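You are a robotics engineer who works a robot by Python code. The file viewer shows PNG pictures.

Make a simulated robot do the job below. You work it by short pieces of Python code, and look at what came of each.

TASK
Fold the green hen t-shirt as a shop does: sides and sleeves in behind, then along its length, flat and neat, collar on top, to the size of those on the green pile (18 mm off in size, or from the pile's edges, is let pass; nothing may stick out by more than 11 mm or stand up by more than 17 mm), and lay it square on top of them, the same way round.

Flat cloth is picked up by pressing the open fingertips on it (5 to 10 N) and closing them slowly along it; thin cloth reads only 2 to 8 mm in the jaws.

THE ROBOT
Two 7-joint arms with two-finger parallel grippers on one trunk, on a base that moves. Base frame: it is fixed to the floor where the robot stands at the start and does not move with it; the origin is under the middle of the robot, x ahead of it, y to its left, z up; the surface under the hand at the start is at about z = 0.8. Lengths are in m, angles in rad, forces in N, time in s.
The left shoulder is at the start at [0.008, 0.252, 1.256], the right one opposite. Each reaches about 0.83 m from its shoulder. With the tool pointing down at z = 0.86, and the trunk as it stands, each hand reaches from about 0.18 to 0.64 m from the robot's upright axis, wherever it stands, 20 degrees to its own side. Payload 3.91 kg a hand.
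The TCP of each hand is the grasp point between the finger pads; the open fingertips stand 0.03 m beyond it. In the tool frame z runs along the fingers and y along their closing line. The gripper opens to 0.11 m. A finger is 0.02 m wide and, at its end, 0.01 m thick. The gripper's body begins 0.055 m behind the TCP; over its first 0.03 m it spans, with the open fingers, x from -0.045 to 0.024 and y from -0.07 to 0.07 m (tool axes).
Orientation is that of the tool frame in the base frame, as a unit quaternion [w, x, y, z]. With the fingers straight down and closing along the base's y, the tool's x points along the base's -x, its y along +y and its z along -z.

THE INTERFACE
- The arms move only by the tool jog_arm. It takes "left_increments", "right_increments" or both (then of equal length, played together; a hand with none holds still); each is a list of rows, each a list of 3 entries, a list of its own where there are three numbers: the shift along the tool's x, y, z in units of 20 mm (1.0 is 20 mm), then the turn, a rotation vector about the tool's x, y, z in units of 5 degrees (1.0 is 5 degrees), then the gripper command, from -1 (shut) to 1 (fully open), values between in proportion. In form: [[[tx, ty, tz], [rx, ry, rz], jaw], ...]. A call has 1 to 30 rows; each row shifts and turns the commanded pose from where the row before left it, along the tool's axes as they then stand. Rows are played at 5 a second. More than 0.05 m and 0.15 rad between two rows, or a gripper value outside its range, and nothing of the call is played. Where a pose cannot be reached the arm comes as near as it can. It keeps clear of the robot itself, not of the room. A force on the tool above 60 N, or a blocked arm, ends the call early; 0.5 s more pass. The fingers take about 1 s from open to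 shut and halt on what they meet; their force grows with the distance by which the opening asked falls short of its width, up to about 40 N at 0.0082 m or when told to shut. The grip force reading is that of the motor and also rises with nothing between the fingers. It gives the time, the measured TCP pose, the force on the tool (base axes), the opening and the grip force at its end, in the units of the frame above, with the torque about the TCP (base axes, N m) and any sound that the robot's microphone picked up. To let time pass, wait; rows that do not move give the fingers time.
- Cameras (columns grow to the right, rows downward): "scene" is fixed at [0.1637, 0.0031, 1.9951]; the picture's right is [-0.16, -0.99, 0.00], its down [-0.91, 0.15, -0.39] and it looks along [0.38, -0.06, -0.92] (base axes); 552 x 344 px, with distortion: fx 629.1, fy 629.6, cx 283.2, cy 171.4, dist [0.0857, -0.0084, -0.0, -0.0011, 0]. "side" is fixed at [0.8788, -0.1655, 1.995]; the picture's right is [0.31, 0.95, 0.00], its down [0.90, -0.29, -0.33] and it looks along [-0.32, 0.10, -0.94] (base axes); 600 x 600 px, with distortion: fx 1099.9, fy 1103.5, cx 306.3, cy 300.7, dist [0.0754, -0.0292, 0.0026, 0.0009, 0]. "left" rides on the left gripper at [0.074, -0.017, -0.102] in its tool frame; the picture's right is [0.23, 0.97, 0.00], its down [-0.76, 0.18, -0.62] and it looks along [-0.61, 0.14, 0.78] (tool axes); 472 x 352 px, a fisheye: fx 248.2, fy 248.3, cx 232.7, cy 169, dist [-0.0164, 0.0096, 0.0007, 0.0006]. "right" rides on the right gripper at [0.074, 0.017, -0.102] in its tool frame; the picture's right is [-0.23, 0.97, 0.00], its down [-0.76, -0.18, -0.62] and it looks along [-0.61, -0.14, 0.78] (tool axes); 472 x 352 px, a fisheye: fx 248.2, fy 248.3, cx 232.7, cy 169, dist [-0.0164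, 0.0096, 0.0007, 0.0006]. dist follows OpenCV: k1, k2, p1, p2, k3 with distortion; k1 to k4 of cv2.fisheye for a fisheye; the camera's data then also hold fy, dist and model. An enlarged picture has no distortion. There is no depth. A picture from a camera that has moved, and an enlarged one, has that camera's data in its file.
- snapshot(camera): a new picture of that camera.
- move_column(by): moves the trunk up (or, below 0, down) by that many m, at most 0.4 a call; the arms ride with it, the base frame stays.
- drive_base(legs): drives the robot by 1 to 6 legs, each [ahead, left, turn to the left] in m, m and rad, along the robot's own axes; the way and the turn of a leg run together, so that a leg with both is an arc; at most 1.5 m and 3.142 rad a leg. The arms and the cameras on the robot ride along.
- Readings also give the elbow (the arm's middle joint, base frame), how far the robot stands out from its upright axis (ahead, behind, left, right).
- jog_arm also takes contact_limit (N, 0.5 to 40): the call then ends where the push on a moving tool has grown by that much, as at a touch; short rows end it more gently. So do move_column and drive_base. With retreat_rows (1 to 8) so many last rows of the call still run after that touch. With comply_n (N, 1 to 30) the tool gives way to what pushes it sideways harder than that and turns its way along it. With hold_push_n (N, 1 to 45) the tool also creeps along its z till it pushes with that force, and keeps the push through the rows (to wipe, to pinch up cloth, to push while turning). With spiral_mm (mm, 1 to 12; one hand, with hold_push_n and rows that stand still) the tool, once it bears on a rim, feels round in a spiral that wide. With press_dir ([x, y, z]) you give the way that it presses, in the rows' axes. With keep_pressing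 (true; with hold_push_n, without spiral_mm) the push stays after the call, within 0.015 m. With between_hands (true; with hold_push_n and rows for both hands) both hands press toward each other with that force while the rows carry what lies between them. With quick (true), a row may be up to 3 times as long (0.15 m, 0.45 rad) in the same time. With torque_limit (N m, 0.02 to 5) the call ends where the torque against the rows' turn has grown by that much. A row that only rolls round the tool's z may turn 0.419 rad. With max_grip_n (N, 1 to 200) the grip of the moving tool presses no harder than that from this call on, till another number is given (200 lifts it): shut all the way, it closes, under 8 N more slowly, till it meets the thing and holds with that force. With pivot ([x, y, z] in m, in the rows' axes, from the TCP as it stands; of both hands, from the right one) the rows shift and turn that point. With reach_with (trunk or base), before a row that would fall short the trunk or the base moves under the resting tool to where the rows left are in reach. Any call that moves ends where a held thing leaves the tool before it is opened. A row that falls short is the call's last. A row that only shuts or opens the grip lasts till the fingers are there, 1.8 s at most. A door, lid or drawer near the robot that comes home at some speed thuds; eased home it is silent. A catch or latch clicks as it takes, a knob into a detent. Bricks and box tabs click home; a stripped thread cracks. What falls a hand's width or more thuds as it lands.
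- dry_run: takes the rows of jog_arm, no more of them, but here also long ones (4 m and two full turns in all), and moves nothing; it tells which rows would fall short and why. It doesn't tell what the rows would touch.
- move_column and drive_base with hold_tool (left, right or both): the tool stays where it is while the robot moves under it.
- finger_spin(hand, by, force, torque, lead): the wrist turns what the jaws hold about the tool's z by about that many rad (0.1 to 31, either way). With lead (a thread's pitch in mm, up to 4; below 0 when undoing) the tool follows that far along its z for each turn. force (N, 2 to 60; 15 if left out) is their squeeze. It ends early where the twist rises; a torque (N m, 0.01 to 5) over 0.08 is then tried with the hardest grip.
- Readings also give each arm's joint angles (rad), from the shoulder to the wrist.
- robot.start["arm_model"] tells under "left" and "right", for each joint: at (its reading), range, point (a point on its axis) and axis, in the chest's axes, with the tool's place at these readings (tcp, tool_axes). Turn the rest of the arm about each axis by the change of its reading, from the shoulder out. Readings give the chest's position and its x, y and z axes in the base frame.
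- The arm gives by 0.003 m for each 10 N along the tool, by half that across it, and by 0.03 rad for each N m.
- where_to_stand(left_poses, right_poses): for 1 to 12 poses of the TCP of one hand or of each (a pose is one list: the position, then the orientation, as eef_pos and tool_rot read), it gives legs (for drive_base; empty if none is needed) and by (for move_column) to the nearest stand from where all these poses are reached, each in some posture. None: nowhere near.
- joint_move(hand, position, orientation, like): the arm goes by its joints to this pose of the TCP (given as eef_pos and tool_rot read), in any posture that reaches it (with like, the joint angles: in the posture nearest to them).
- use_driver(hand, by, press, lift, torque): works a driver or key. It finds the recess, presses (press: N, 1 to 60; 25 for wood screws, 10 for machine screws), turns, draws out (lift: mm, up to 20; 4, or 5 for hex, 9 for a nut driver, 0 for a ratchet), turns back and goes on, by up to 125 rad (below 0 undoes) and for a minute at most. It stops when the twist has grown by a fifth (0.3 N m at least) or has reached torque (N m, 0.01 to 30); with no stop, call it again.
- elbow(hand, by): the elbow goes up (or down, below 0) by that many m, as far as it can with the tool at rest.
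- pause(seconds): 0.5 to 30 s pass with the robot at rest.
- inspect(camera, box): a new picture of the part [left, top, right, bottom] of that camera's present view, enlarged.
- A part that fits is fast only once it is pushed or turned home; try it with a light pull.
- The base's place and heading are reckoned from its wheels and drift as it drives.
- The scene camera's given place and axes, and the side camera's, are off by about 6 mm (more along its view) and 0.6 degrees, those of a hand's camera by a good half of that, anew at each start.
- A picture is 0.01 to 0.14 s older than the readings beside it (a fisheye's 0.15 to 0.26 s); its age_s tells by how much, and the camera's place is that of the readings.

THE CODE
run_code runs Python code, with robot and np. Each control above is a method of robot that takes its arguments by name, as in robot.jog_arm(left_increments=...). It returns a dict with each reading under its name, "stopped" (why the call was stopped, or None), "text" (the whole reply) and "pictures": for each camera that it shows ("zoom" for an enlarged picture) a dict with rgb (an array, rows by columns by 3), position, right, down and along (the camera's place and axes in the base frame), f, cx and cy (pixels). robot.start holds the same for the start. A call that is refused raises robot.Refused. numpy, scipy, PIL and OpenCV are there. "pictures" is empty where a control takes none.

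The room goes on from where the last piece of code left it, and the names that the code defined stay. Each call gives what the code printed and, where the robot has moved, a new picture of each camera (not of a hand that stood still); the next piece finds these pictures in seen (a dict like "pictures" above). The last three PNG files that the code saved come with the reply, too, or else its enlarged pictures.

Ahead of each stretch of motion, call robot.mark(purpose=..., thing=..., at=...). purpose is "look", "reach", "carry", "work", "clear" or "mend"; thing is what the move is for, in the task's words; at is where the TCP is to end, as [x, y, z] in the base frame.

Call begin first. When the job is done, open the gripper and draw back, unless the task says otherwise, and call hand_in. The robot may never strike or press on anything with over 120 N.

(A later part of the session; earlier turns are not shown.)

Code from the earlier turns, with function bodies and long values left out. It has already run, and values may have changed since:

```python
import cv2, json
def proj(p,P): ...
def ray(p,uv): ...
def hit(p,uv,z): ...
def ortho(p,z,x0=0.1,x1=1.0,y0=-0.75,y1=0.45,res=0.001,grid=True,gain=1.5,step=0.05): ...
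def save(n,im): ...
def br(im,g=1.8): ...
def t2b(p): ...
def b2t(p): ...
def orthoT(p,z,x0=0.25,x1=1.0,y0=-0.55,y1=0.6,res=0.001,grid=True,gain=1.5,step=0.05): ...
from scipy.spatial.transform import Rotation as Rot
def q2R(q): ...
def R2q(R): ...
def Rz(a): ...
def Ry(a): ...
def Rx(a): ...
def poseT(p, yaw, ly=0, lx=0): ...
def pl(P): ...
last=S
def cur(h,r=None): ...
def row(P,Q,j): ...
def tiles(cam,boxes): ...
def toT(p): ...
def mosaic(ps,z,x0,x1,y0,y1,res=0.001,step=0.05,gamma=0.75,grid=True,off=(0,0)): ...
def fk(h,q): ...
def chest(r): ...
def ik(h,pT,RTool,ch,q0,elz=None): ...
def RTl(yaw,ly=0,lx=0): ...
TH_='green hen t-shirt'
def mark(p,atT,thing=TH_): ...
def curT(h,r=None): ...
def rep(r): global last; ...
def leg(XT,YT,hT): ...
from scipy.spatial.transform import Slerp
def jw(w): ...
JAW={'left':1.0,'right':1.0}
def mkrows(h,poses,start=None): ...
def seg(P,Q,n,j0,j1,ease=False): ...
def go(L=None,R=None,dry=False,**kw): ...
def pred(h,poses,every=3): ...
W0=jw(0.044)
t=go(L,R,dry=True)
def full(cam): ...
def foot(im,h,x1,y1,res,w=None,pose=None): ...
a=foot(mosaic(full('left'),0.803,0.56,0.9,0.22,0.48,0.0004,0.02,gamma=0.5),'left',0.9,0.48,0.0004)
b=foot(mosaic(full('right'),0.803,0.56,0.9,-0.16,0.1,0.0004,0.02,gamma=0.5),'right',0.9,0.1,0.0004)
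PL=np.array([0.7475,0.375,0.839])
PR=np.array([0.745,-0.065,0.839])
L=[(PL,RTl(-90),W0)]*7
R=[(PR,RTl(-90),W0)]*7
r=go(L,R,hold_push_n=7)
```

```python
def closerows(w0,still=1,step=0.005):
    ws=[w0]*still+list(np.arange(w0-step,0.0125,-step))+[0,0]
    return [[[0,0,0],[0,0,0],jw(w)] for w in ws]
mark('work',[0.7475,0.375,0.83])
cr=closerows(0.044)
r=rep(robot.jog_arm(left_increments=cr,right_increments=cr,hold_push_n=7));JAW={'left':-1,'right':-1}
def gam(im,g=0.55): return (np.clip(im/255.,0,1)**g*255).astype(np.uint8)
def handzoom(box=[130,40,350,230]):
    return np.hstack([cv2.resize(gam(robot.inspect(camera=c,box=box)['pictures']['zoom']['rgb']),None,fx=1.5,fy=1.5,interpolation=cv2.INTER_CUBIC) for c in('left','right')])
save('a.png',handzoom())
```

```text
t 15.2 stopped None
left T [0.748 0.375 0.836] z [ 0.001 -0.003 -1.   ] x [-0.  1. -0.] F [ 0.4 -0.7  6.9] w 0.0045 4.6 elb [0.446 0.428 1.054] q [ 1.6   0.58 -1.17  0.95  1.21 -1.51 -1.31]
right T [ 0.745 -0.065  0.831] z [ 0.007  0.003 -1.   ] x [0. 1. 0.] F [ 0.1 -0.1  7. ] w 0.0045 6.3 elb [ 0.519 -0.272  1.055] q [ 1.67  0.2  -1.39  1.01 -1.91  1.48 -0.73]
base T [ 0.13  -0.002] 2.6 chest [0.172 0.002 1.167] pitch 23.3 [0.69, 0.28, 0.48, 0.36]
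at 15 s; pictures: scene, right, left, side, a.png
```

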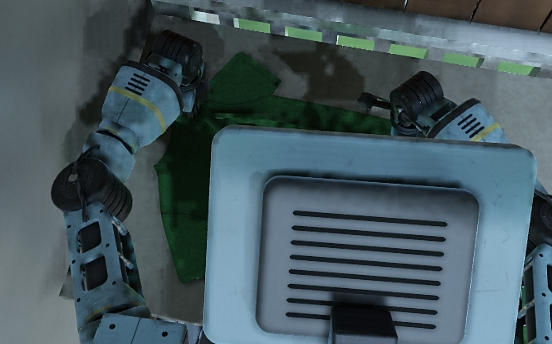

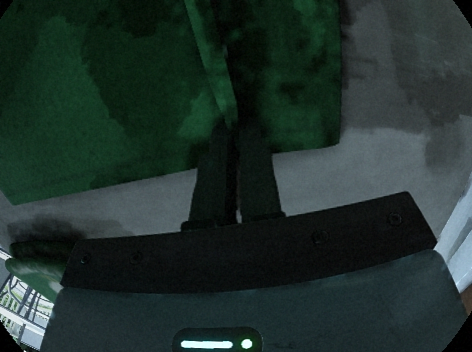

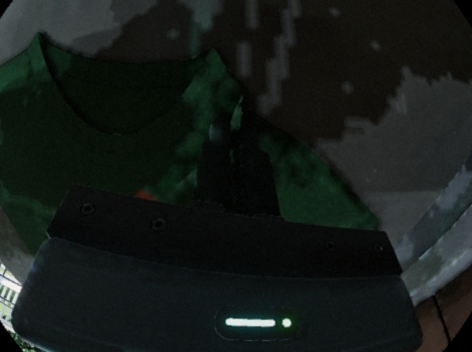

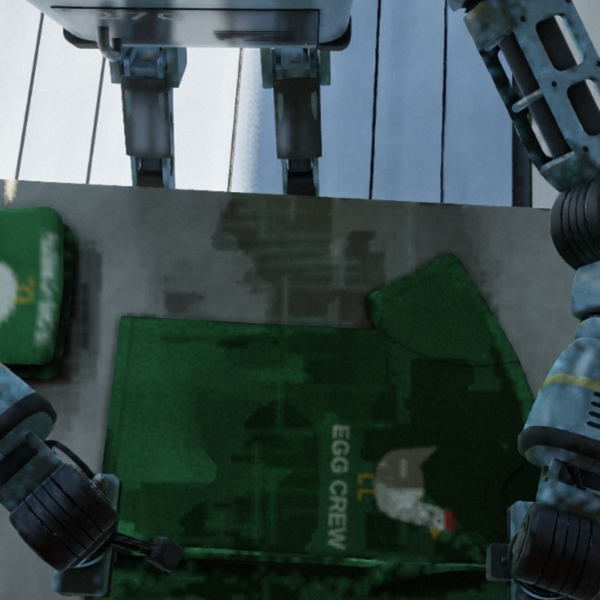

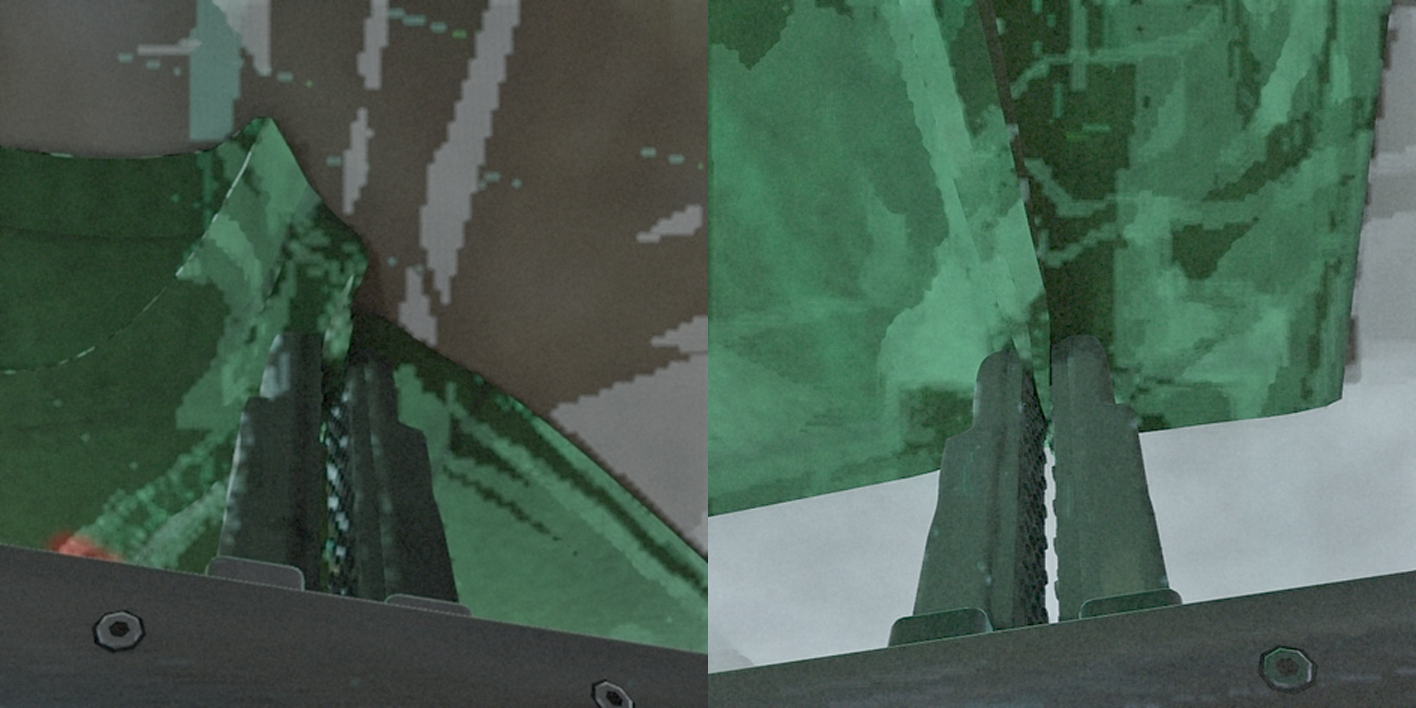

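```python
def tip(X,Y,z,yaw,ly=0,lx=0):
    R=RTl(yaw,ly,lx);return np.array([X,Y,z])-R[:,2]*0.03,R
YL,YR=0.376,-0.066
L=seg(curT('left'),tip(0.725,YL,0.925,-90,-15),8,-1,-1,True);R=seg(curT('right'),tip(0.7225,YR,0.92,-90,-15),8,-1,-1,True)
pred('left',L,4)
t=go(L,R,dry=True)
if t.startswith('every'):
    mark('work',L[-1][0]);r=go(L,R)
save('a.png',handzoom([60,0,420,260]))
```

```text
left 0 [0.747 0.375 0.841] [ 1.59  0.62 -1.16  1.01  1.2  -1.5  -1.28] 0.0 0.0 elb [0.439 0.437 1.055]
left 4 [0.727 0.376 0.918] [ 1.62  0.79 -1.11  1.37  1.2  -1.54 -1.12] 0.0 0.0 elb [0.408 0.484 1.077]
left 7 [0.717 0.376 0.954] [ 1.63  0.87 -1.07  1.52  1.19 -1.53 -1.06] 0.0 0.0 elb [0.391 0.503 1.087]
DRY: every row is in reach
t 17.9 stopped None
left T [0.718 0.369 0.949] z [ 0.25   0.005 -0.968] x [0.01 1.   0.01] F [0.4 0.  0.2] w 0.0031 40.1 elb [0.394 0.5   1.081] q [ 1.61  0.86 -1.06  1.53  1.18 -1.54 -1.06]
right T [ 0.715 -0.066  0.944] z [ 0.254  0.002 -0.967] x [-0.  1.  0.] F [-0.3  0.1  0. ] w 0.0043 5.7 elb [ 0.52  -0.333  1.098] q [ 1.79  0.39 -1.36  1.54 -2.    1.59 -0.42]
base T [ 0.13  -0.002] 2.6 chest [ 0.174 -0.001  1.167] pitch 23.4 [0.64, 0.28, 0.56, 0.42]
at 18 s; hardest press of base, trunk or arm so far: 34 N; pictures: scene, right, left, side, a.png
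```

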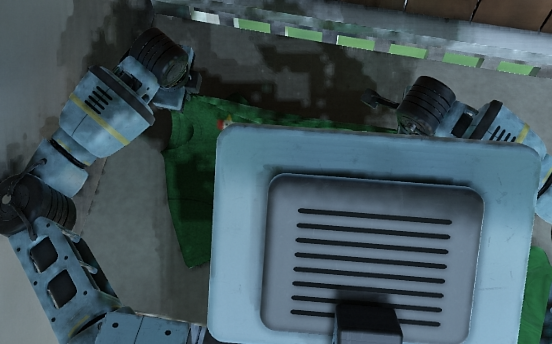

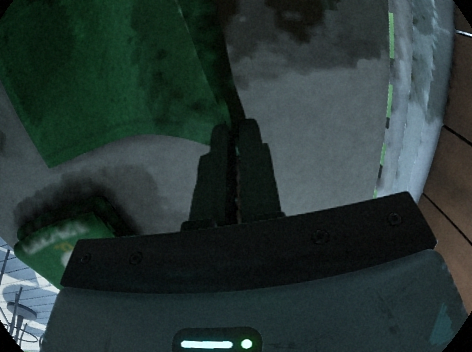

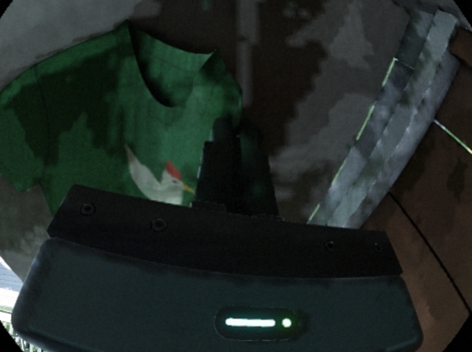

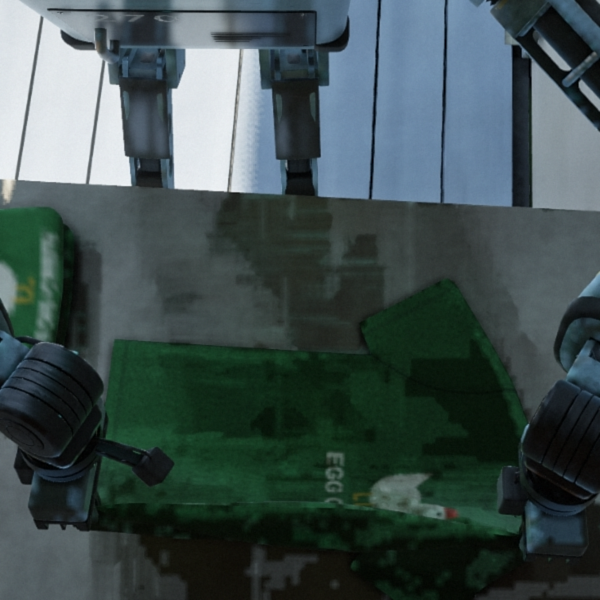

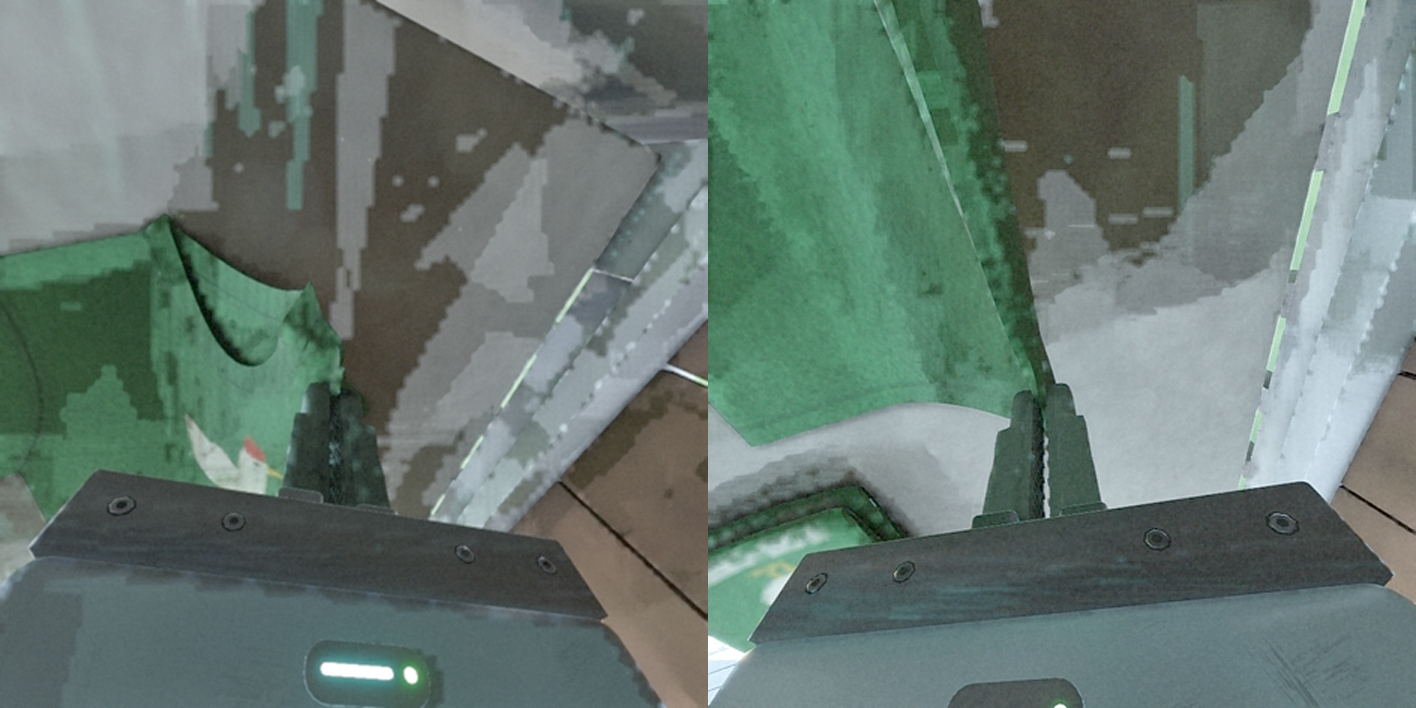

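```python
q=np.array(last['left_joint angles']);p,Rr=curT('left')
for ez in(1.05,1.0,0.97,0.94):
    qq,e,er,el=ik('left',p,Rr,chest(last),q,ez);print(ez,qq.round(2),round(e,4),el)
robot.mark(purpose='mend',thing='left elbow off the wall',at=list(last['left_eef_pos']))
r=rep(robot.elbow(hand='left',by=-0.11));print(r['text'][-300:])
```

```text
1.05 [ 1.47  0.79 -0.83  1.53  1.05 -1.66 -1.11] 0.0 [0.396 0.484 1.051]
1.0 [ 1.31  0.64 -0.5   1.53  0.82 -1.83 -1.24] 0.0 [0.402 0.448 1.004]
0.97 [ 1.25  0.5  -0.3   1.53  0.63 -1.93 -1.36] 0.0 [0.409 0.415 0.977]
0.94 [ 1.21  0.37 -0.14  1.53  0.44 -2.01 -1.5 ] 0.0 [0.416 0.38  0.959]
t 19.3 stopped stopped (left hand): the arm was blocked; the commanded pose is now the measured one
left T [0.717 0.372 0.952] z [ 0.251  0.007 -0.968] x [0.   1.   0.01] F [0.3 0.1 0.4] w 0.0031 40.0 elb [0.393 0.499 1.077] q [ 1.6   0.85 -1.02  1.52  1.16 -1.57 -1.07]
right T [ 0.713 -0.065  0.945] z [ 0.254  0.002 -0.967] x [-0.  1.  0.] F [0.  0.2 0. ] w 0.0043 5.6 elb [ 0.52  -0.333  1.097] q [ 1.8   0.39 -1.36  1.55 -2.    1.59 -0.42]
base T [ 0.13  -0.002] 2.7 chest [ 0.172 -0.     1.165] pitch 23.4 [0.64, 0.28, 0.56, 0.42]
28, 0.56, 0.42]
chest position: [0.1605, -0.0617, 1.1652]
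chest axes: [[0.8617, -0.2857, -0.4192], [0.3159, 0.9488, 0.0026], [0.397, -0.1347, 0.9079]]
hardest press of base, trunk or arm so far: 42 N
stops so far: 1
stopped (left hand): the arm was blocked; the commanded pose is now the measured one
at 19 s; hardest press of base, trunk or arm so far: 42 N; pictures: scene, left, side
```

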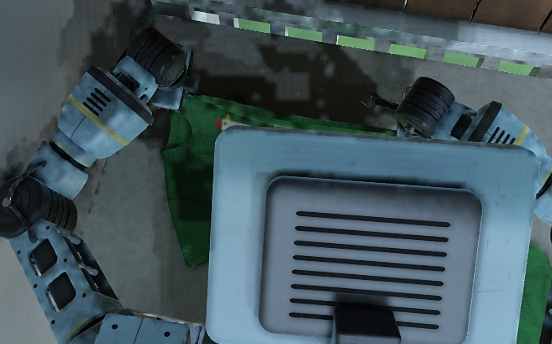

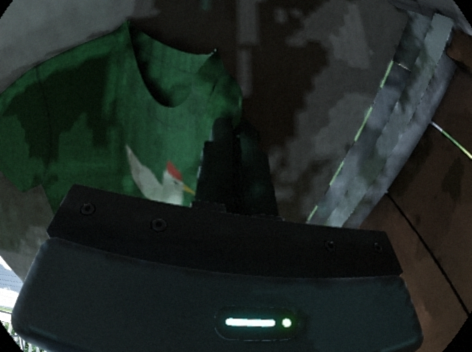

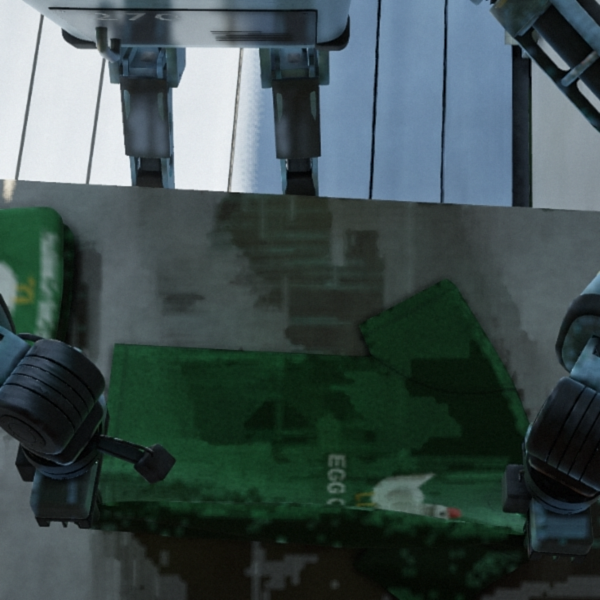

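```python
def ikstep(h,p,R,ch,q):
    return ik(h,p,R,ch,q)
def sim(h,poses,ch,q,every=3,lab=''):
    els=[]
    for i,(p,R,j) in enumerate(poses):
        q,e,er,el=ik(h,p,R,ch,q);els.append(el)
        if every and(i%every==0 or i==len(poses)-1):print(lab,h,i,np.round(p,3),q.round(2),round(e,3),round(er,2),'elb',el.round(3))
    return q,np.array(els)
# check of the min-motion model on the right arm's last move
q=np.array([1.67,0.2,-1.39,1.01,-1.91,1.48,-0.73]);sim('right',R,chest(last),q,7,'chk')
def CH(X,Y,hd,up):
    return (np.array([X,Y,0])+Rz(hd)@np.array([-0.009 if up else 0.042,0,1.259 if up else 1.166]),Rz(hd)@Ry(8 if up else 23.4))
q0=np.array(last['left_joint angles'])
A=tip(0.79,0.355,0.96,-90,-25)
q1,_=sim('left',seg(curT('left'),A,4,-1,-1),chest(last),q0,1,'out')
for ez in (0.99,0.96):
    q2,e,er,el=ik('left',*A,chest(last),q1,ez);print('low',q2.round(2),e,el)
for (X,Y,hd) in[(0.13,0,2.7),(0.13,-0.06,2.7)]:
    ch=CH(X,Y,hd,True);A2=(A[0]+[0,0,0.09],A[1])
    q3,e,er,el=ik('left',*A2,ch,q2);print('up',q3.round(2),e,el)
    B=tip(0.80,0.355,1.185,-90,-40);C=tip(0.36,0.355,0.815,-90,-20)
    q4,_=sim('left',seg(A2,B,6,-1,-1),ch,q3,5,'top')
    q5,_=sim('left',seg(B,C,18,-1,-1),ch,q4,3,'lay')
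```

```text
chk right 0 [ 0.744 -0.065  0.835] [ 1.68  0.22 -1.39  1.07 -1.93  1.48 -0.69] 0.0 0.0 elb [ 0.518 -0.281  1.055]
chk right 7 [ 0.715 -0.066  0.949] [ 1.8   0.39 -1.36  1.55 -2.01  1.6  -0.42] 0.0 0.0 elb [ 0.519 -0.336  1.098]
out left 0 [0.732 0.368 0.961] [ 1.61  0.83 -1.02  1.5   1.14 -1.54 -1.07] 0.0 0.0 elb [0.4   0.491 1.08 ]
out left 1 [0.747 0.364 0.97 ] [ 1.63  0.8  -1.01  1.47  1.11 -1.51 -1.08] 0.0 0.0 elb [0.407 0.485 1.082]
out left 2 [0.762 0.359 0.978] [ 1.65  0.78 -1.01  1.43  1.09 -1.48 -1.08] 0.0 0.0 elb [0.414 0.479 1.085]
out left 3 [0.777 0.355 0.987] [ 1.67  0.75 -1.01  1.4   1.06 -1.45 -1.09] 0.0 0.0 elb [0.421 0.472 1.087]
low [ 1.36  0.42 -0.3   1.4   0.54 -1.77 -1.4 ] 1.3802561156138774e-05 [0.437 0.392 0.997]
low [ 1.33  0.26 -0.09  1.4   0.3  -1.85 -1.56] 4.3069616871287494e-05 [0.445 0.348 0.98 ]
up [ 1.17  0.23 -0.13  1.1   0.28 -1.68 -1.6 ] 2.3519915551883967e-06 [0.42  0.338 1.115]
top left 0 [0.778 0.355 1.099] [ 1.18  0.23 -0.12  1.15  0.29 -1.69 -1.6 ] 0.0 0.0 elb [0.42  0.339 1.118]
top left 5 [0.781 0.355 1.208] [ 1.27  0.24 -0.1   1.29  0.29 -1.71 -1.58] 0.0 0.0 elb [0.431 0.344 1.146]
lay left 0 [0.757 0.355 1.188] [ 1.18  0.26 -0.08  1.42  0.3  -1.76 -1.56] 0.0 0.0 elb [0.418 0.348 1.119]
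lay left 3 [0.685 0.355 1.127] [ 0.92  0.29 -0.02  1.75  0.34 -1.89 -1.53] 0.0 0.0 elb [0.37  0.359 1.05 ]
lay left 6 [0.613 0.355 1.066] [ 0.66  0.31  0.04  2.    0.36 -1.94 -1.51] 0.0 0.0 elb [0.307 0.363 0.996]
lay left 9 [0.541 0.355 1.005] [ 0.38  0.31  0.12  2.19  0.38 -1.93 -1.51] 0.0 0.0 elb [0.228 0.362 0.957]
lay left 12 [0.469 0.355 0.945] [ 0.08  0.29  0.19  2.32  0.38 -1.83 -1.54] 0.0 0.0 elb [0.135 0.353 0.938]
lay left 15 [0.398 0.355 0.884] [-0.22  0.24  0.24  2.37  0.36 -1.66 -1.6 ] 0.0 0.0 elb [0.04  0.335 0.945]
lay left 17 [0.35  0.355 0.843] [-0.4   0.2   0.26  2.36  0.35 -1.51 -1.65] 0.0 0.0 elb [-0.016  0.321  0.963]
up [ 1.21  0.31 -0.09  1.    0.32 -1.63 -1.71] 3.7856867393239027e-06 [0.417 0.304 1.129]
top left 0 [0.778 0.355 1.099] [ 1.21  0.31 -0.08  1.05  0.33 -1.65 -1.7 ] 0.0 0.0 elb [0.417 0.306 1.132]
top left 5 [0.781 0.355 1.208] [ 1.3   0.32 -0.05  1.2   0.34 -1.66 -1.68] 0.0 0.0 elb [0.425 0.311 1.157]
lay left 0 [0.757 0.355 1.188] [ 1.2   0.34 -0.02  1.34  0.36 -1.73 -1.66] 0.0 0.0 elb [0.412 0.317 1.129]
lay left 3 [0.685 0.355 1.127] [ 0.92  0.38  0.06  1.67  0.4  -1.85 -1.62] 0.0 0.0 elb [0.362 0.327 1.059]
lay left 6 [0.613 0.355 1.066] [ 0.65  0.39  0.16  1.92  0.44 -1.91 -1.61] 0.0 0.0 elb [0.299 0.33  1.004]
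lay left 9 [0.541 0.355 1.005] [ 0.38  0.37  0.26  2.11  0.47 -1.89 -1.63] 0.0 0.0 elb [0.223 0.324 0.964]
lay left 12 [0.469 0.355 0.945] [ 0.09  0.32  0.36  2.23  0.48 -1.81 -1.68] 0.0 0.0 elb [0.136 0.308 0.943]
lay left 15 [0.398 0.355 0.884] [-0.18  0.24  0.44  2.28  0.48 -1.66 -1.77] 0.0 0.0 elb [0.049 0.281 0.944]
lay left 17 [0.35  0.355 0.843] [-0.34  0.19  0.47  2.27  0.48 -1.54 -1.84] 0.0 0.0 elb [-0.002  0.261  0.957]
at 19 s; hardest press of base, trunk or arm so far: 42 N; pictures: none, as the robot has not moved
```

```python
YL,YR=0.354,-0.086
L=seg(curT('left'),tip(0.81,YL,0.96,-90,-25),6,-1,-1,True);R=seg(curT('right'),tip(0.8075,YR,0.955,-90,-25),6,-1,-1,True)
q,els=sim('left',L,chest(last),np.array(last['left_joint angles']),1)
t=go(L,R,dry=True)
if t.startswith('every') and els[:,1].max()<0.5 and els[-1,1]<0.465:
    mark('work',L[-1][0]);r=go(L,R)
    if not r['stopped'] and b2t(r['left_elbow'])[1]<0.465:
        robot.mark(purpose='mend',thing='left elbow off the wall',at=list(last['left_eef_pos']))
        r=rep(robot.elbow(hand='left',by=-0.09))
```

```text
left 0 [0.722 0.371 0.954] [ 1.6   0.85 -1.02  1.53  1.15 -1.55 -1.06] 0.0 0.0 elb [0.393 0.496 1.078]
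 left 1 [0.737 0.368 0.961] [ 1.62  0.82 -1.02  1.49  1.13 -1.53 -1.08] 0.0 0.0 elb [0.401 0.489 1.08 ]
 left 2 [0.757 0.363 0.97 ] [ 1.65  0.77 -1.02  1.42  1.11 -1.51 -1.1 ] 0.0 0.0 elb [0.414 0.478 1.083]
 left 3 [0.777 0.359 0.978] [ 1.68  0.73 -1.02  1.34  1.09 -1.49 -1.13] 0.0 0.0 elb [0.426 0.466 1.088]
 left 4 [0.792 0.355 0.985] [ 1.7   0.69 -1.02  1.29  1.07 -1.46 -1.14] 0.0 0.0 elb [0.434 0.458 1.091]
 left 5 [0.797 0.354 0.987] [ 1.7   0.69 -1.02  1.29  1.05 -1.43 -1.14] 0.0 0.0 elb [0.434 0.457 1.09 ]
DRY: every row is in reach
t 22.1 stopped None
left T [0.798 0.357 0.987] z [ 0.427 -0.002 -0.904] x [-0.  1. -0.] F [ 0.1 -0.4  0.4] w 0.003 40.0 elb [0.435 0.46  1.087] q [ 1.69  0.69 -1.    1.3   1.04 -1.44 -1.14]
right T [ 0.796 -0.087  0.982] z [ 0.424  0.001 -0.906] x [-0.  1. -0.] F [-0.2  0.9 -0.3] w 0.0043 5.8 elb [ 0.525 -0.327  1.12 ] q [ 1.87  0.37 -1.36  1.34 -2.1   1.46 -0.58]
base T [ 0.13  -0.002] 2.6 chest [0.173 0.003 1.165] pitch 23.5 [0.71, 0.28, 0.52, 0.42]
t 24.1 stopped None
left T [0.798 0.357 0.987] z [ 0.427 -0.002 -0.904] x [-0.  1. -0.] F [ 0.2 -0.5  0.4] w 0.003 39.8 elb [0.451 0.375 1.004] q [ 1.4   0.35 -0.26  1.3   0.46 -1.74 -1.47]
right T [ 0.797 -0.086  0.982] z [ 0.425 -0.002 -0.905] x [-0.  1. -0.] F [-0.3  0.4  0. ] w 0.0043 5.5 elb [ 0.525 -0.326  1.12 ] q [ 1.87  0.37 -1.36  1.34 -2.1   1.46 -0.59]
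base T [ 0.13  -0.002] 2.6 chest [0.173 0.003 1.166] pitch 23.4 [0.71, 0.28, 0.43, 0.42]
at 24 s; hardest press of base, trunk or arm so far: 42 N; pictures: scene, right, left, side
```

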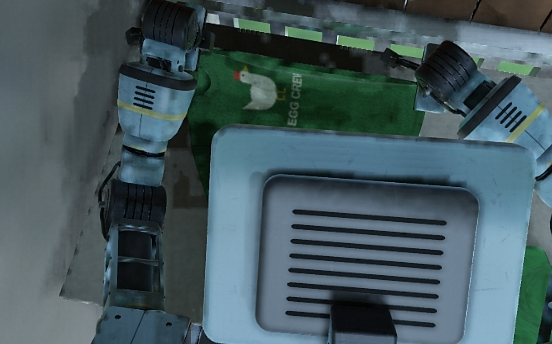

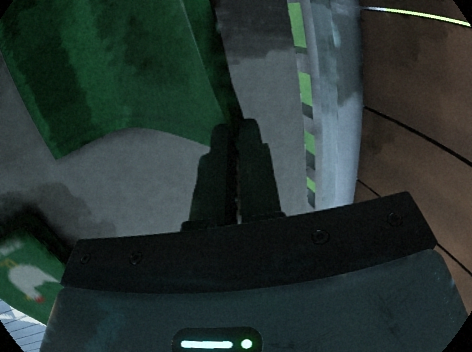

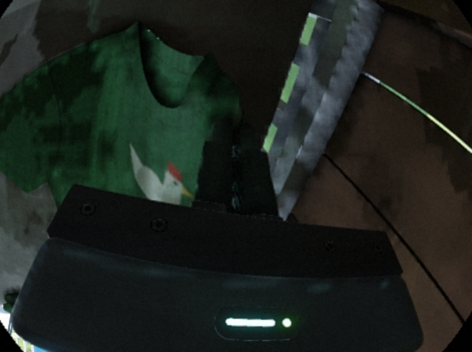

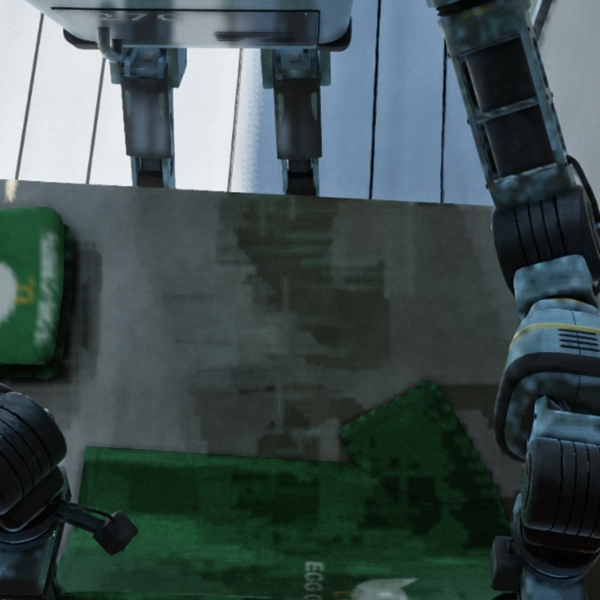

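```python
def safe(L,lim=0.45,show=0):
    q,els=sim('left',L,chest(last),np.array(last['left_joint angles']),show)
    print('left elbow max Y',els[:,1].max().round(3),'min z',els[:,2].min().round(3),'q end',q.round(2));return els[:,1].max()<lim
mark('work',[0.78,0.364,1.21])
r=rep(robot.move_column(by=0.09))
if not r['stopped']:
    YL,YR=0.365,-0.078
    L=seg(curT('left'),tip(0.815,YL,1.19,-90,-38),8,-1,-1,True);R=seg(curT('right'),tip(0.8125,YR,1.185,-90,-38),8,-1,-1,True)
    if safe(L) and go(L,R,dry=True).startswith('every'): r=go(L,R)
```

```text
t 26.4 stopped None
left T [0.799 0.357 1.073] z [ 0.427 -0.005 -0.904] x [ 0.    1.   -0.01] F [ 0.4 -0.3  0.7] w 0.0031 40.0 elb [0.424 0.369 1.149] q [ 1.29  0.35 -0.45  0.95  0.57 -1.53 -1.48]
right T [ 0.798 -0.086  1.069] z [ 0.424  0.    -0.906] x [-0.  1. -0.] F [-0.2  0.   0.3] w 0.0043 5.4 elb [ 0.482 -0.288  1.234] q [ 1.64  0.25 -1.47  1.02 -2.    1.31 -0.72]
base T [ 0.13  -0.002] 2.6 chest [0.122 0.001 1.259] pitch 8.0 [0.71, 0.28, 0.43, 0.38]
left elbow max Y 0.388 min z 1.145 q end [ 1.4   0.41 -0.4   1.14  0.58 -1.6  -1.44]
DRY: every row is in reach
t 29.0 stopped None
left T [0.795 0.365 1.218] z [ 0.618 -0.004 -0.787] x [ 0.  1. -0.] F [0.5 0.2 1. ] w 0.003 39.5 elb [0.427 0.388 1.19 ] q [ 1.41  0.41 -0.4   1.13  0.58 -1.6  -1.44]
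right T [ 0.793 -0.078  1.212] z [ 0.616  0.001 -0.788] x [0. 1. 0.] F [-0.1  0.6 -0.4] w 0.0043 6.1 elb [ 0.478 -0.306  1.298] q [ 1.83  0.3  -1.43  1.2  -2.07  1.38 -0.62]
base T [ 0.13  -0.002] 2.6 chest [0.12  0.    1.259] pitch 7.8 [0.71, 0.28, 0.44, 0.39]
at 29 s; hardest press of base, trunk or arm so far: 42 N; pictures: scene, right, left, side
```

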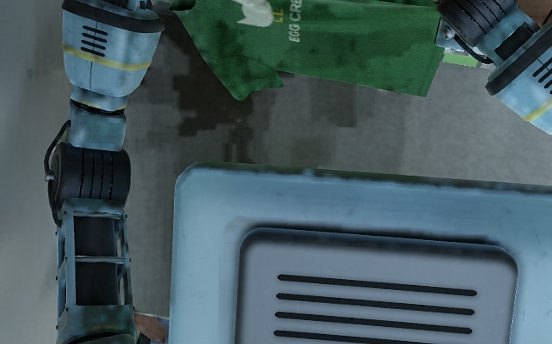

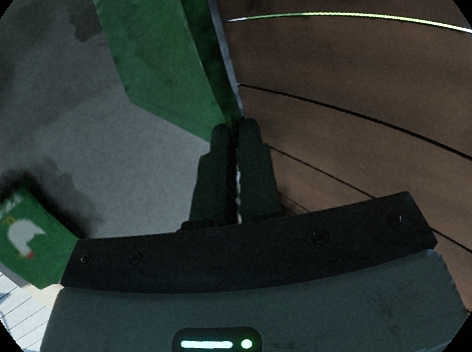

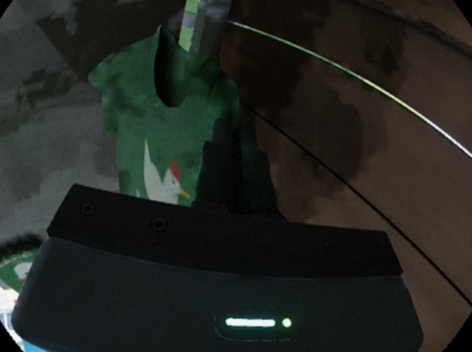

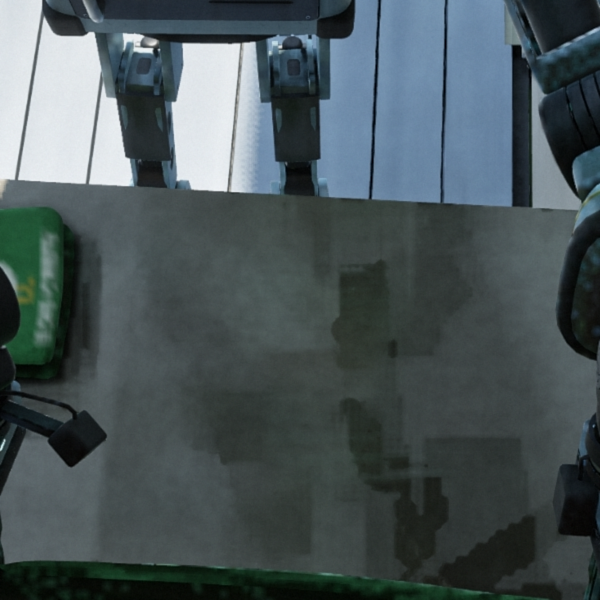

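```python
def zoom(cam,box): return robot.inspect(camera=cam,box=list(map(int,box)))['pictures']['zoom']
def up(im,f): return cv2.resize(im,None,fx=f,fy=f,interpolation=cv2.INTER_CUBIC)
zs=zoom('scene',[160,0,460,130]);zl=zoom('left',[70,0,290,220]);zr=zoom('right',[70,0,290,200])
save('a.png',up(gam(zs['rgb'],0.7),2));save('b.png',np.hstack([up(gam(zl['rgb']),1.5),up(gam(zr['rgb']),1.5)]))
def tri(obs):
    A=np.zeros((3,3));b=np.zeros(3);rs=[]
    for p,uv in obs:
        d=ray(p,[uv])[0];M=np.eye(3)-np.outer(d,d);A+=M;b+=M@np.array(p['position']);rs.append((M,np.array(p['position'])))
    x=np.linalg.solve(A,b);return b2t(x).round(4),[round(float(np.linalg.norm(M@(x-o))),4) for M,o in rs]
print('tip',tri([(seen['scene'],(239,100)),(seen['left'],(88,79))]))
print('hem',tri([(seen['scene'],(427,96)),(seen['right'],(131,101))]))
```

```text
tip (array([0.775, 0.28 , 0.835]), [0.0067, 0.0067])
hem (array([ 0.804, -0.094,  0.925]), [0.0063, 0.0063])
at 30 s; hardest press of base, trunk or arm so far: 42 N; pictures: a.png, b.png
```

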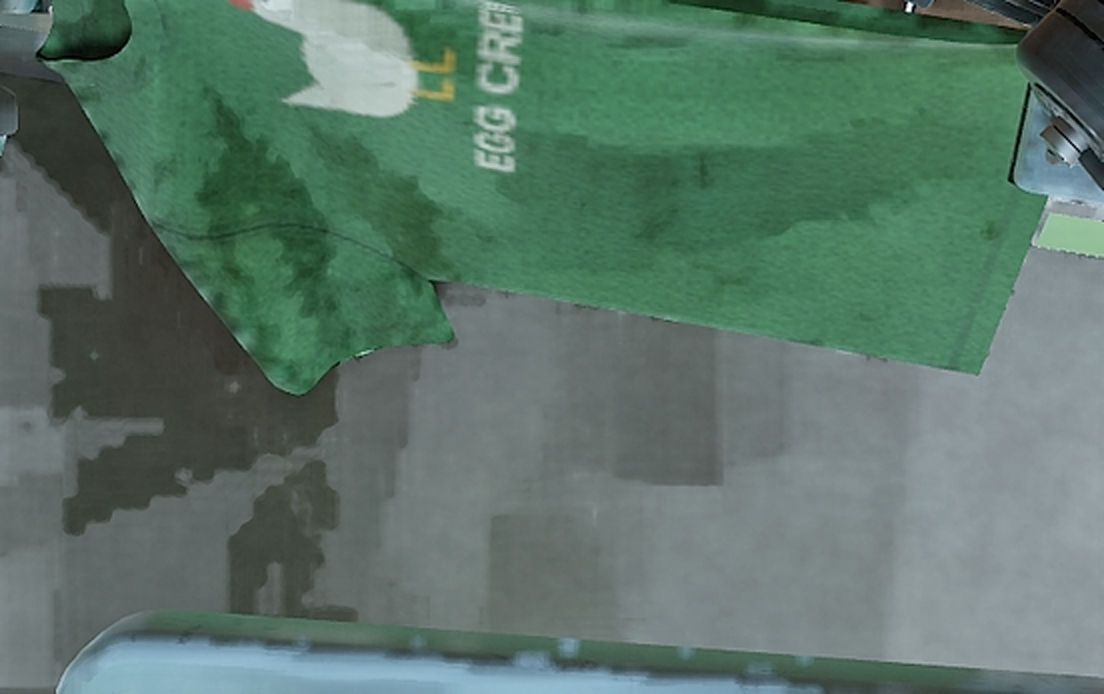

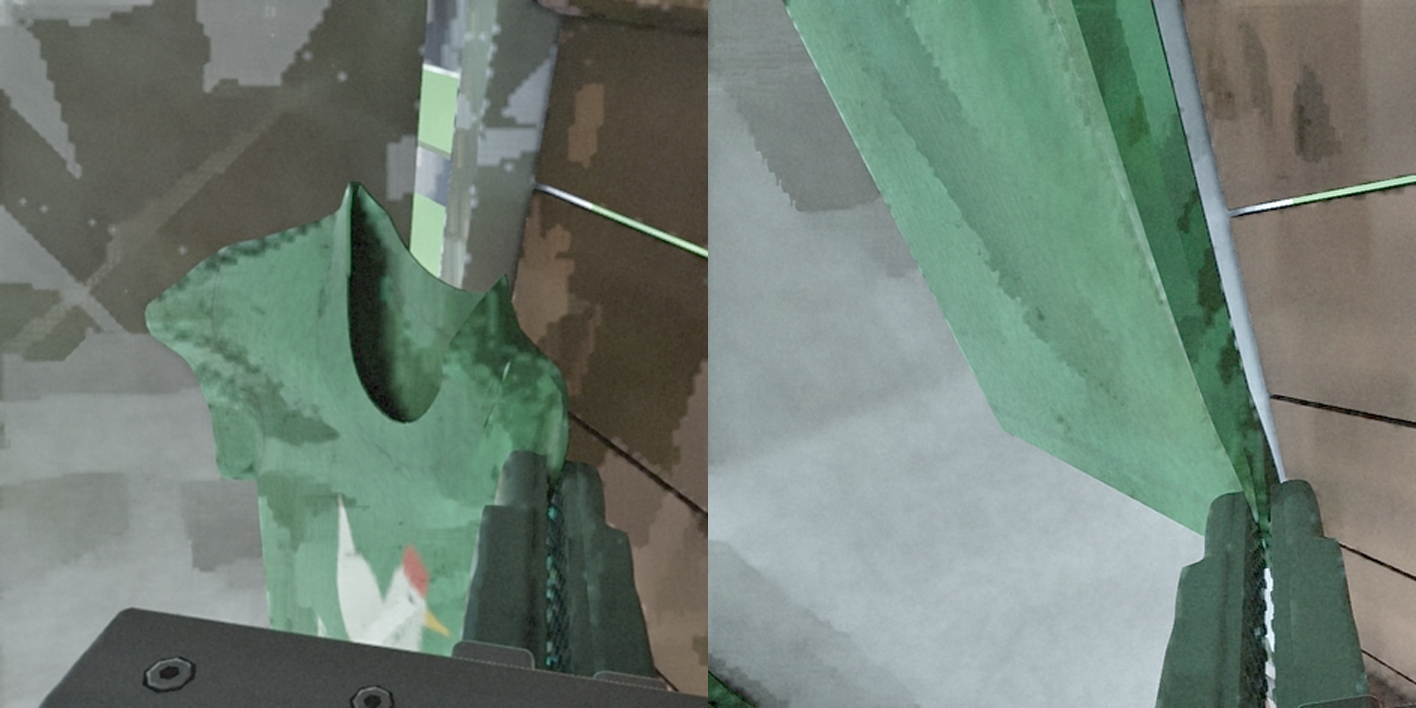

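```python
from scipy.interpolate import PchipInterpolator
def path(wps,n,ease=False):
    w=np.array(wps,float);d=np.r_[0,np.cumsum(np.linalg.norm(np.diff(w[:,:3],axis=0),axis=1)+1e-6)]
    s=np.arange(1,n+1)/n
    if ease: s=0.5*s+0.5*(0.5-0.5*np.cos(np.pi*s))
    return PchipInterpolator(d/d[-1],w)(s)
def tp(rows,j,dX=0,dz=0,Y=None): return [(*tip(r_[0]+dX,r_[1] if Y is None else Y,r_[2]+dz,*r_[3:]),j) for r_ in rows]
wp=[[0.815,0,1.19,-90,-38],[0.81,0,1.152,-90,-38],[0.74,0,1.13,-90,-38],[0.65,0,1.083,-90,-37],[0.52,0,0.975,-90,-33]]
rows=path(wp,15,True)
L=tp(rows,-1,0,0,YL);R=tp(rows,-1,-0.0025,-0.005,YR)
wp2=[wp[-1],[0.415,0,0.865,-90,-28],[0.365,0,0.819,-90,-25]]
rows2=path(wp2,10,True);L2=tp(rows2,-1,0,0,YL);R2=tp(rows2,-1,-0.0025,-0.005,YR)
ok=safe(L+L2,show=4)
sim('right',R+R2,chest(last),np.array(last['right_joint angles']),4)
t=go(L+L2,R+R2,dry=True)
if ok and t.startswith('every'):
    mark('work',L2[-1][0]);r=go(L,R)
```

```text
left 0 [0.796 0.365 1.196] [ 1.36  0.42 -0.41  1.16  0.58 -1.58 -1.44] 0.0 0.0 elb [0.422 0.39  1.175]
 left 4 [0.722 0.365 1.154] [ 1.09  0.54 -0.33  1.59  0.62 -1.68 -1.31] 0.0 0.0 elb [0.373 0.427 1.11 ]
 left 8 [0.61  0.365 1.093] [ 0.7   0.68 -0.17  2.05  0.68 -1.74 -1.18] 0.0 0.0 elb [0.281 0.466 1.049]
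 left 12 [0.527 0.365 1.024] [ 0.3   0.74 -0.03  2.28  0.67 -1.66 -1.13] 0.0 0.0 elb [0.186 0.479 1.017]
 left 16 [0.482 0.365 0.976] [ 0.05  0.73  0.05  2.36  0.61 -1.56 -1.14] 0.0 0.0 elb [0.124 0.477 1.008]
 left 20 [0.411 0.365 0.901] [-0.32  0.68  0.11  2.39  0.5  -1.36 -1.19] 0.0 0.0 elb [0.032 0.461 1.013]
 left 24 [0.352 0.365 0.846] [-0.54  0.62  0.12  2.36  0.42 -1.2  -1.24] 0.0 0.0 elb [-0.026  0.444  1.03 ]
left elbow max Y 0.48 min z 1.007 q end [-0.54  0.62  0.12  2.36  0.42 -1.2  -1.24]
 right 0 [ 0.793 -0.078  1.191] [ 1.8   0.31 -1.44  1.22 -2.09  1.36 -0.6 ] 0.0 0.0 elb [ 0.478 -0.309  1.287]
 right 4 [ 0.719 -0.078  1.149] [ 1.74  0.45 -1.48  1.62 -2.17  1.44 -0.34] 0.0 0.0 elb [ 0.468 -0.354  1.266]
 right 8 [ 0.608 -0.078  1.088] [ 1.64  0.55 -1.54  2.05 -2.27  1.57 -0.04] 0.0 0.0 elb [ 0.456 -0.384  1.235]
 right 12 [ 0.525 -0.078  1.019] [ 1.51  0.55 -1.64  2.26 -2.41  1.66  0.18] 0.0 0.0 elb [ 0.45  -0.385  1.192]
 right 16 [ 0.48  -0.078  0.971] [ 1.4   0.52 -1.74  2.32 -2.52  1.69  0.28] 0.0 0.0 elb [ 0.444 -0.379  1.159]
 right 20 [ 0.408 -0.078  0.896] [ 1.22  0.47 -1.9   2.33 -2.72  1.71  0.41] 0.0 0.0 elb [ 0.424 -0.365  1.102]
 right 24 [ 0.35  -0.078  0.841] [ 1.08  0.43 -2.01  2.29 -2.85  1.71  0.49] 0.0 0.0 elb [ 0.401 -0.353  1.06 ]
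DRY: every row is in reach
at 30 s; hardest press of base, trunk or arm so far: 42 N; pictures: scene, side
```

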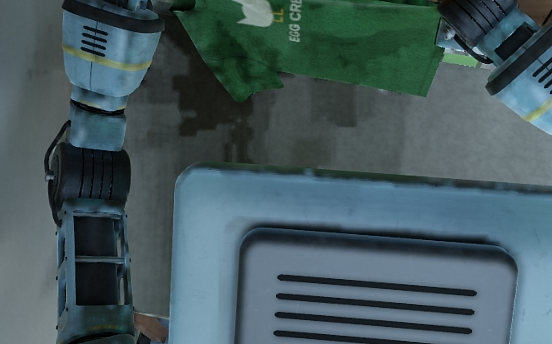

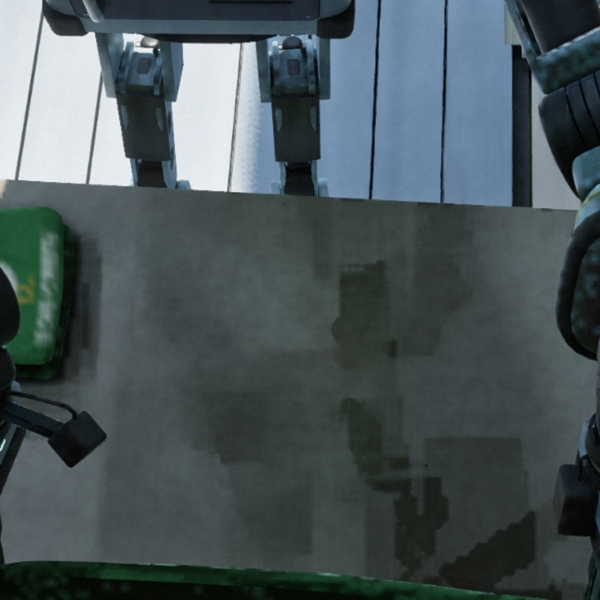

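```python
q=np.array(last['left_joint angles']);p,Rr=curT('left');ch=chest(last)
for ez in(1.18,1.175,1.17,1.165,1.16):
    qq=q
    for k in range(4): qq,e,er,el=ik('left',p,Rr,ch,qq,ez)
    q5,els=sim('left',L+L2,ch,qq,0)
    print(ez,qq.round(2),el,'-> maxY',els[:,1].max().round(3),'minz',els[:,2].min().round(3),q5.round(2))
```

```text
1.18 [ 1.38  0.33 -0.26  1.14  0.44 -1.65 -1.53] [0.433 0.367 1.18 ] -> maxY 0.422 minz 0.962 [-0.49  0.37  0.23  2.36  0.41 -1.31 -1.5 ]
1.175 [ 1.37  0.27 -0.15  1.14  0.34 -1.67 -1.58] [0.437 0.352 1.175] -> maxY 0.386 minz 0.943 [-0.45  0.22  0.3   2.36  0.39 -1.38 -1.66]
1.17 [ 1.36  0.2  -0.03  1.14  0.22 -1.69 -1.66] [0.442 0.332 1.172] -> maxY 0.345 minz 0.928 [-0.39  0.05  0.38  2.36  0.36 -1.45 -1.84]
1.165 [ 1.36  0.16  0.03  1.14  0.15 -1.7  -1.7 ] [0.444 0.321 1.171] -> maxY 0.326 minz 0.924 [-0.35 -0.03  0.42  2.36  0.34 -1.48 -1.93]
1.16 [ 1.36  0.15  0.05  1.14  0.13 -1.7  -1.71] [0.445 0.319 1.171] -> maxY 0.322 minz 0.923 [-0.34 -0.05  0.43  2.36  0.33 -1.49 -1.95]
at 30 s; hardest press of base, trunk or arm so far: 42 N; pictures: none, as the robot has not moved
```

```python
robot.mark(purpose='work',thing=TH_,at=[float(x) for x in t2b(L2[-1][0])])
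r=rep(robot.elbow(hand='left',by=-0.016))
ok=safe(L+L2,0.43)
t=go(L+L2,R+R2,dry=True)
if ok and t.startswith('every'):
    r=go(L,R)
```

```text
t 30.8 stopped None
left T [0.795 0.365 1.218] z [ 0.618 -0.004 -0.787] x [ 0.  1. -0.] F [ 0.6 -0.2  0.7] w 0.003 40.0 elb [0.436 0.356 1.177] q [ 1.38  0.29 -0.18  1.13  0.37 -1.66 -1.57]
right T [ 0.793 -0.078  1.213] z [ 0.616  0.001 -0.788] x [0. 1. 0.] F [-0.3  0.2 -0.6] w 0.0043 5.6 elb [ 0.478 -0.306  1.298] q [ 1.83  0.3  -1.43  1.2  -2.07  1.38 -0.62]
base T [ 0.13  -0.002] 2.6 chest [0.12  0.    1.259] pitch 7.8 [0.71, 0.28, 0.44, 0.39]
left elbow max Y 0.396 min z 0.947 q end [-0.46  0.26  0.28  2.36  0.4  -1.36 -1.62]
DRY: every row is in reach
t 34.6 stopped None
left T [0.503 0.364 1.001] z [ 0.542  0.    -0.84 ] x [-0.  1. -0.] F [ 0.7 -0.5  1. ] w 0.003 39.7 elb [0.161 0.449 0.987] q [ 0.18  0.62  0.07  2.33  0.59 -1.7  -1.23]
right T [ 0.501 -0.078  0.995] z [ 0.546 -0.001 -0.838] x [ 0.  1. -0.] F [ 0.1  0.5 -0.3] w 0.0043 5.5 elb [ 0.448 -0.382  1.175] q [ 1.46  0.54 -1.69  2.3  -2.46  1.68  0.24]
base T [ 0.13  -0.002] 2.6 chest [0.12  0.    1.259] pitch 7.9 [0.41, 0.28, 0.52, 0.46]
at 35 s; hardest press of base, trunk or arm so far: 42 N; pictures: scene, right, left, side
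```

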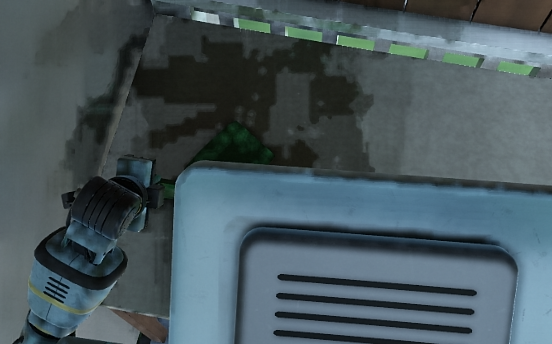

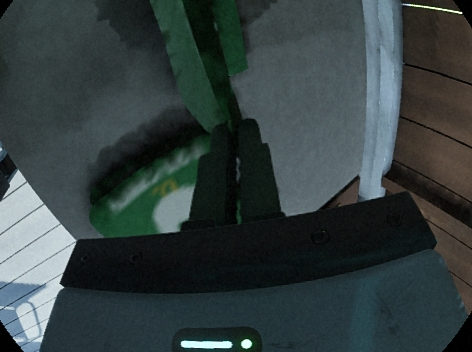

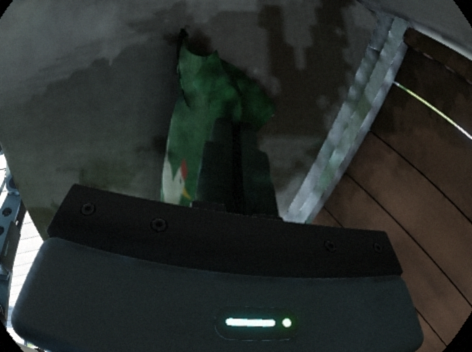

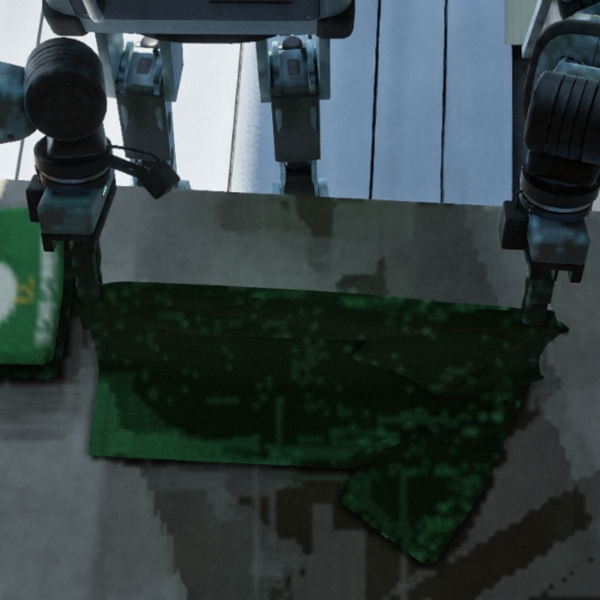

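```python
zs=zoom('side',[60,240,600,600]);save('a.png',up(gam(zs['rgb'],0.45),2))
save('b.png',handzoom([100,0,340,220]))
safe(L2,show=2)
```

```text
left 0 [0.495 0.365 0.99 ] [ 0.13  0.61  0.09  2.34  0.58 -1.67 -1.25] 0.0 0.0 elb [0.145 0.448 0.985]
 left 2 [0.467 0.365 0.959] [-0.02  0.6   0.12  2.37  0.55 -1.59 -1.27] 0.0 0.0 elb [0.104 0.442 0.982]
 left 4 [0.43  0.365 0.921] [-0.21  0.57  0.15  2.39  0.5  -1.49 -1.3 ] 0.0 0.0 elb [0.053 0.432 0.985]
 left 6 [0.392 0.365 0.883] [-0.37  0.53  0.17  2.39  0.46 -1.37 -1.34] 0.0 0.0 elb [0.006 0.421 0.994]
 left 8 [0.362 0.365 0.855] [-0.48  0.5   0.18  2.37  0.43 -1.29 -1.37] 0.0 0.0 elb [-0.024  0.411  1.005]
 left 9 [0.352 0.365 0.846] [-0.52  0.49  0.18  2.36  0.42 -1.26 -1.38] 0.0 0.0 elb [-0.033  0.408  1.008]
left elbow max Y 0.448 min z 0.982 q end [-0.52  0.49  0.18  2.36  0.42 -1.26 -1.38]
at 35 s; hardest press of base, trunk or arm so far: 42 N; pictures: a.png, b.png
```

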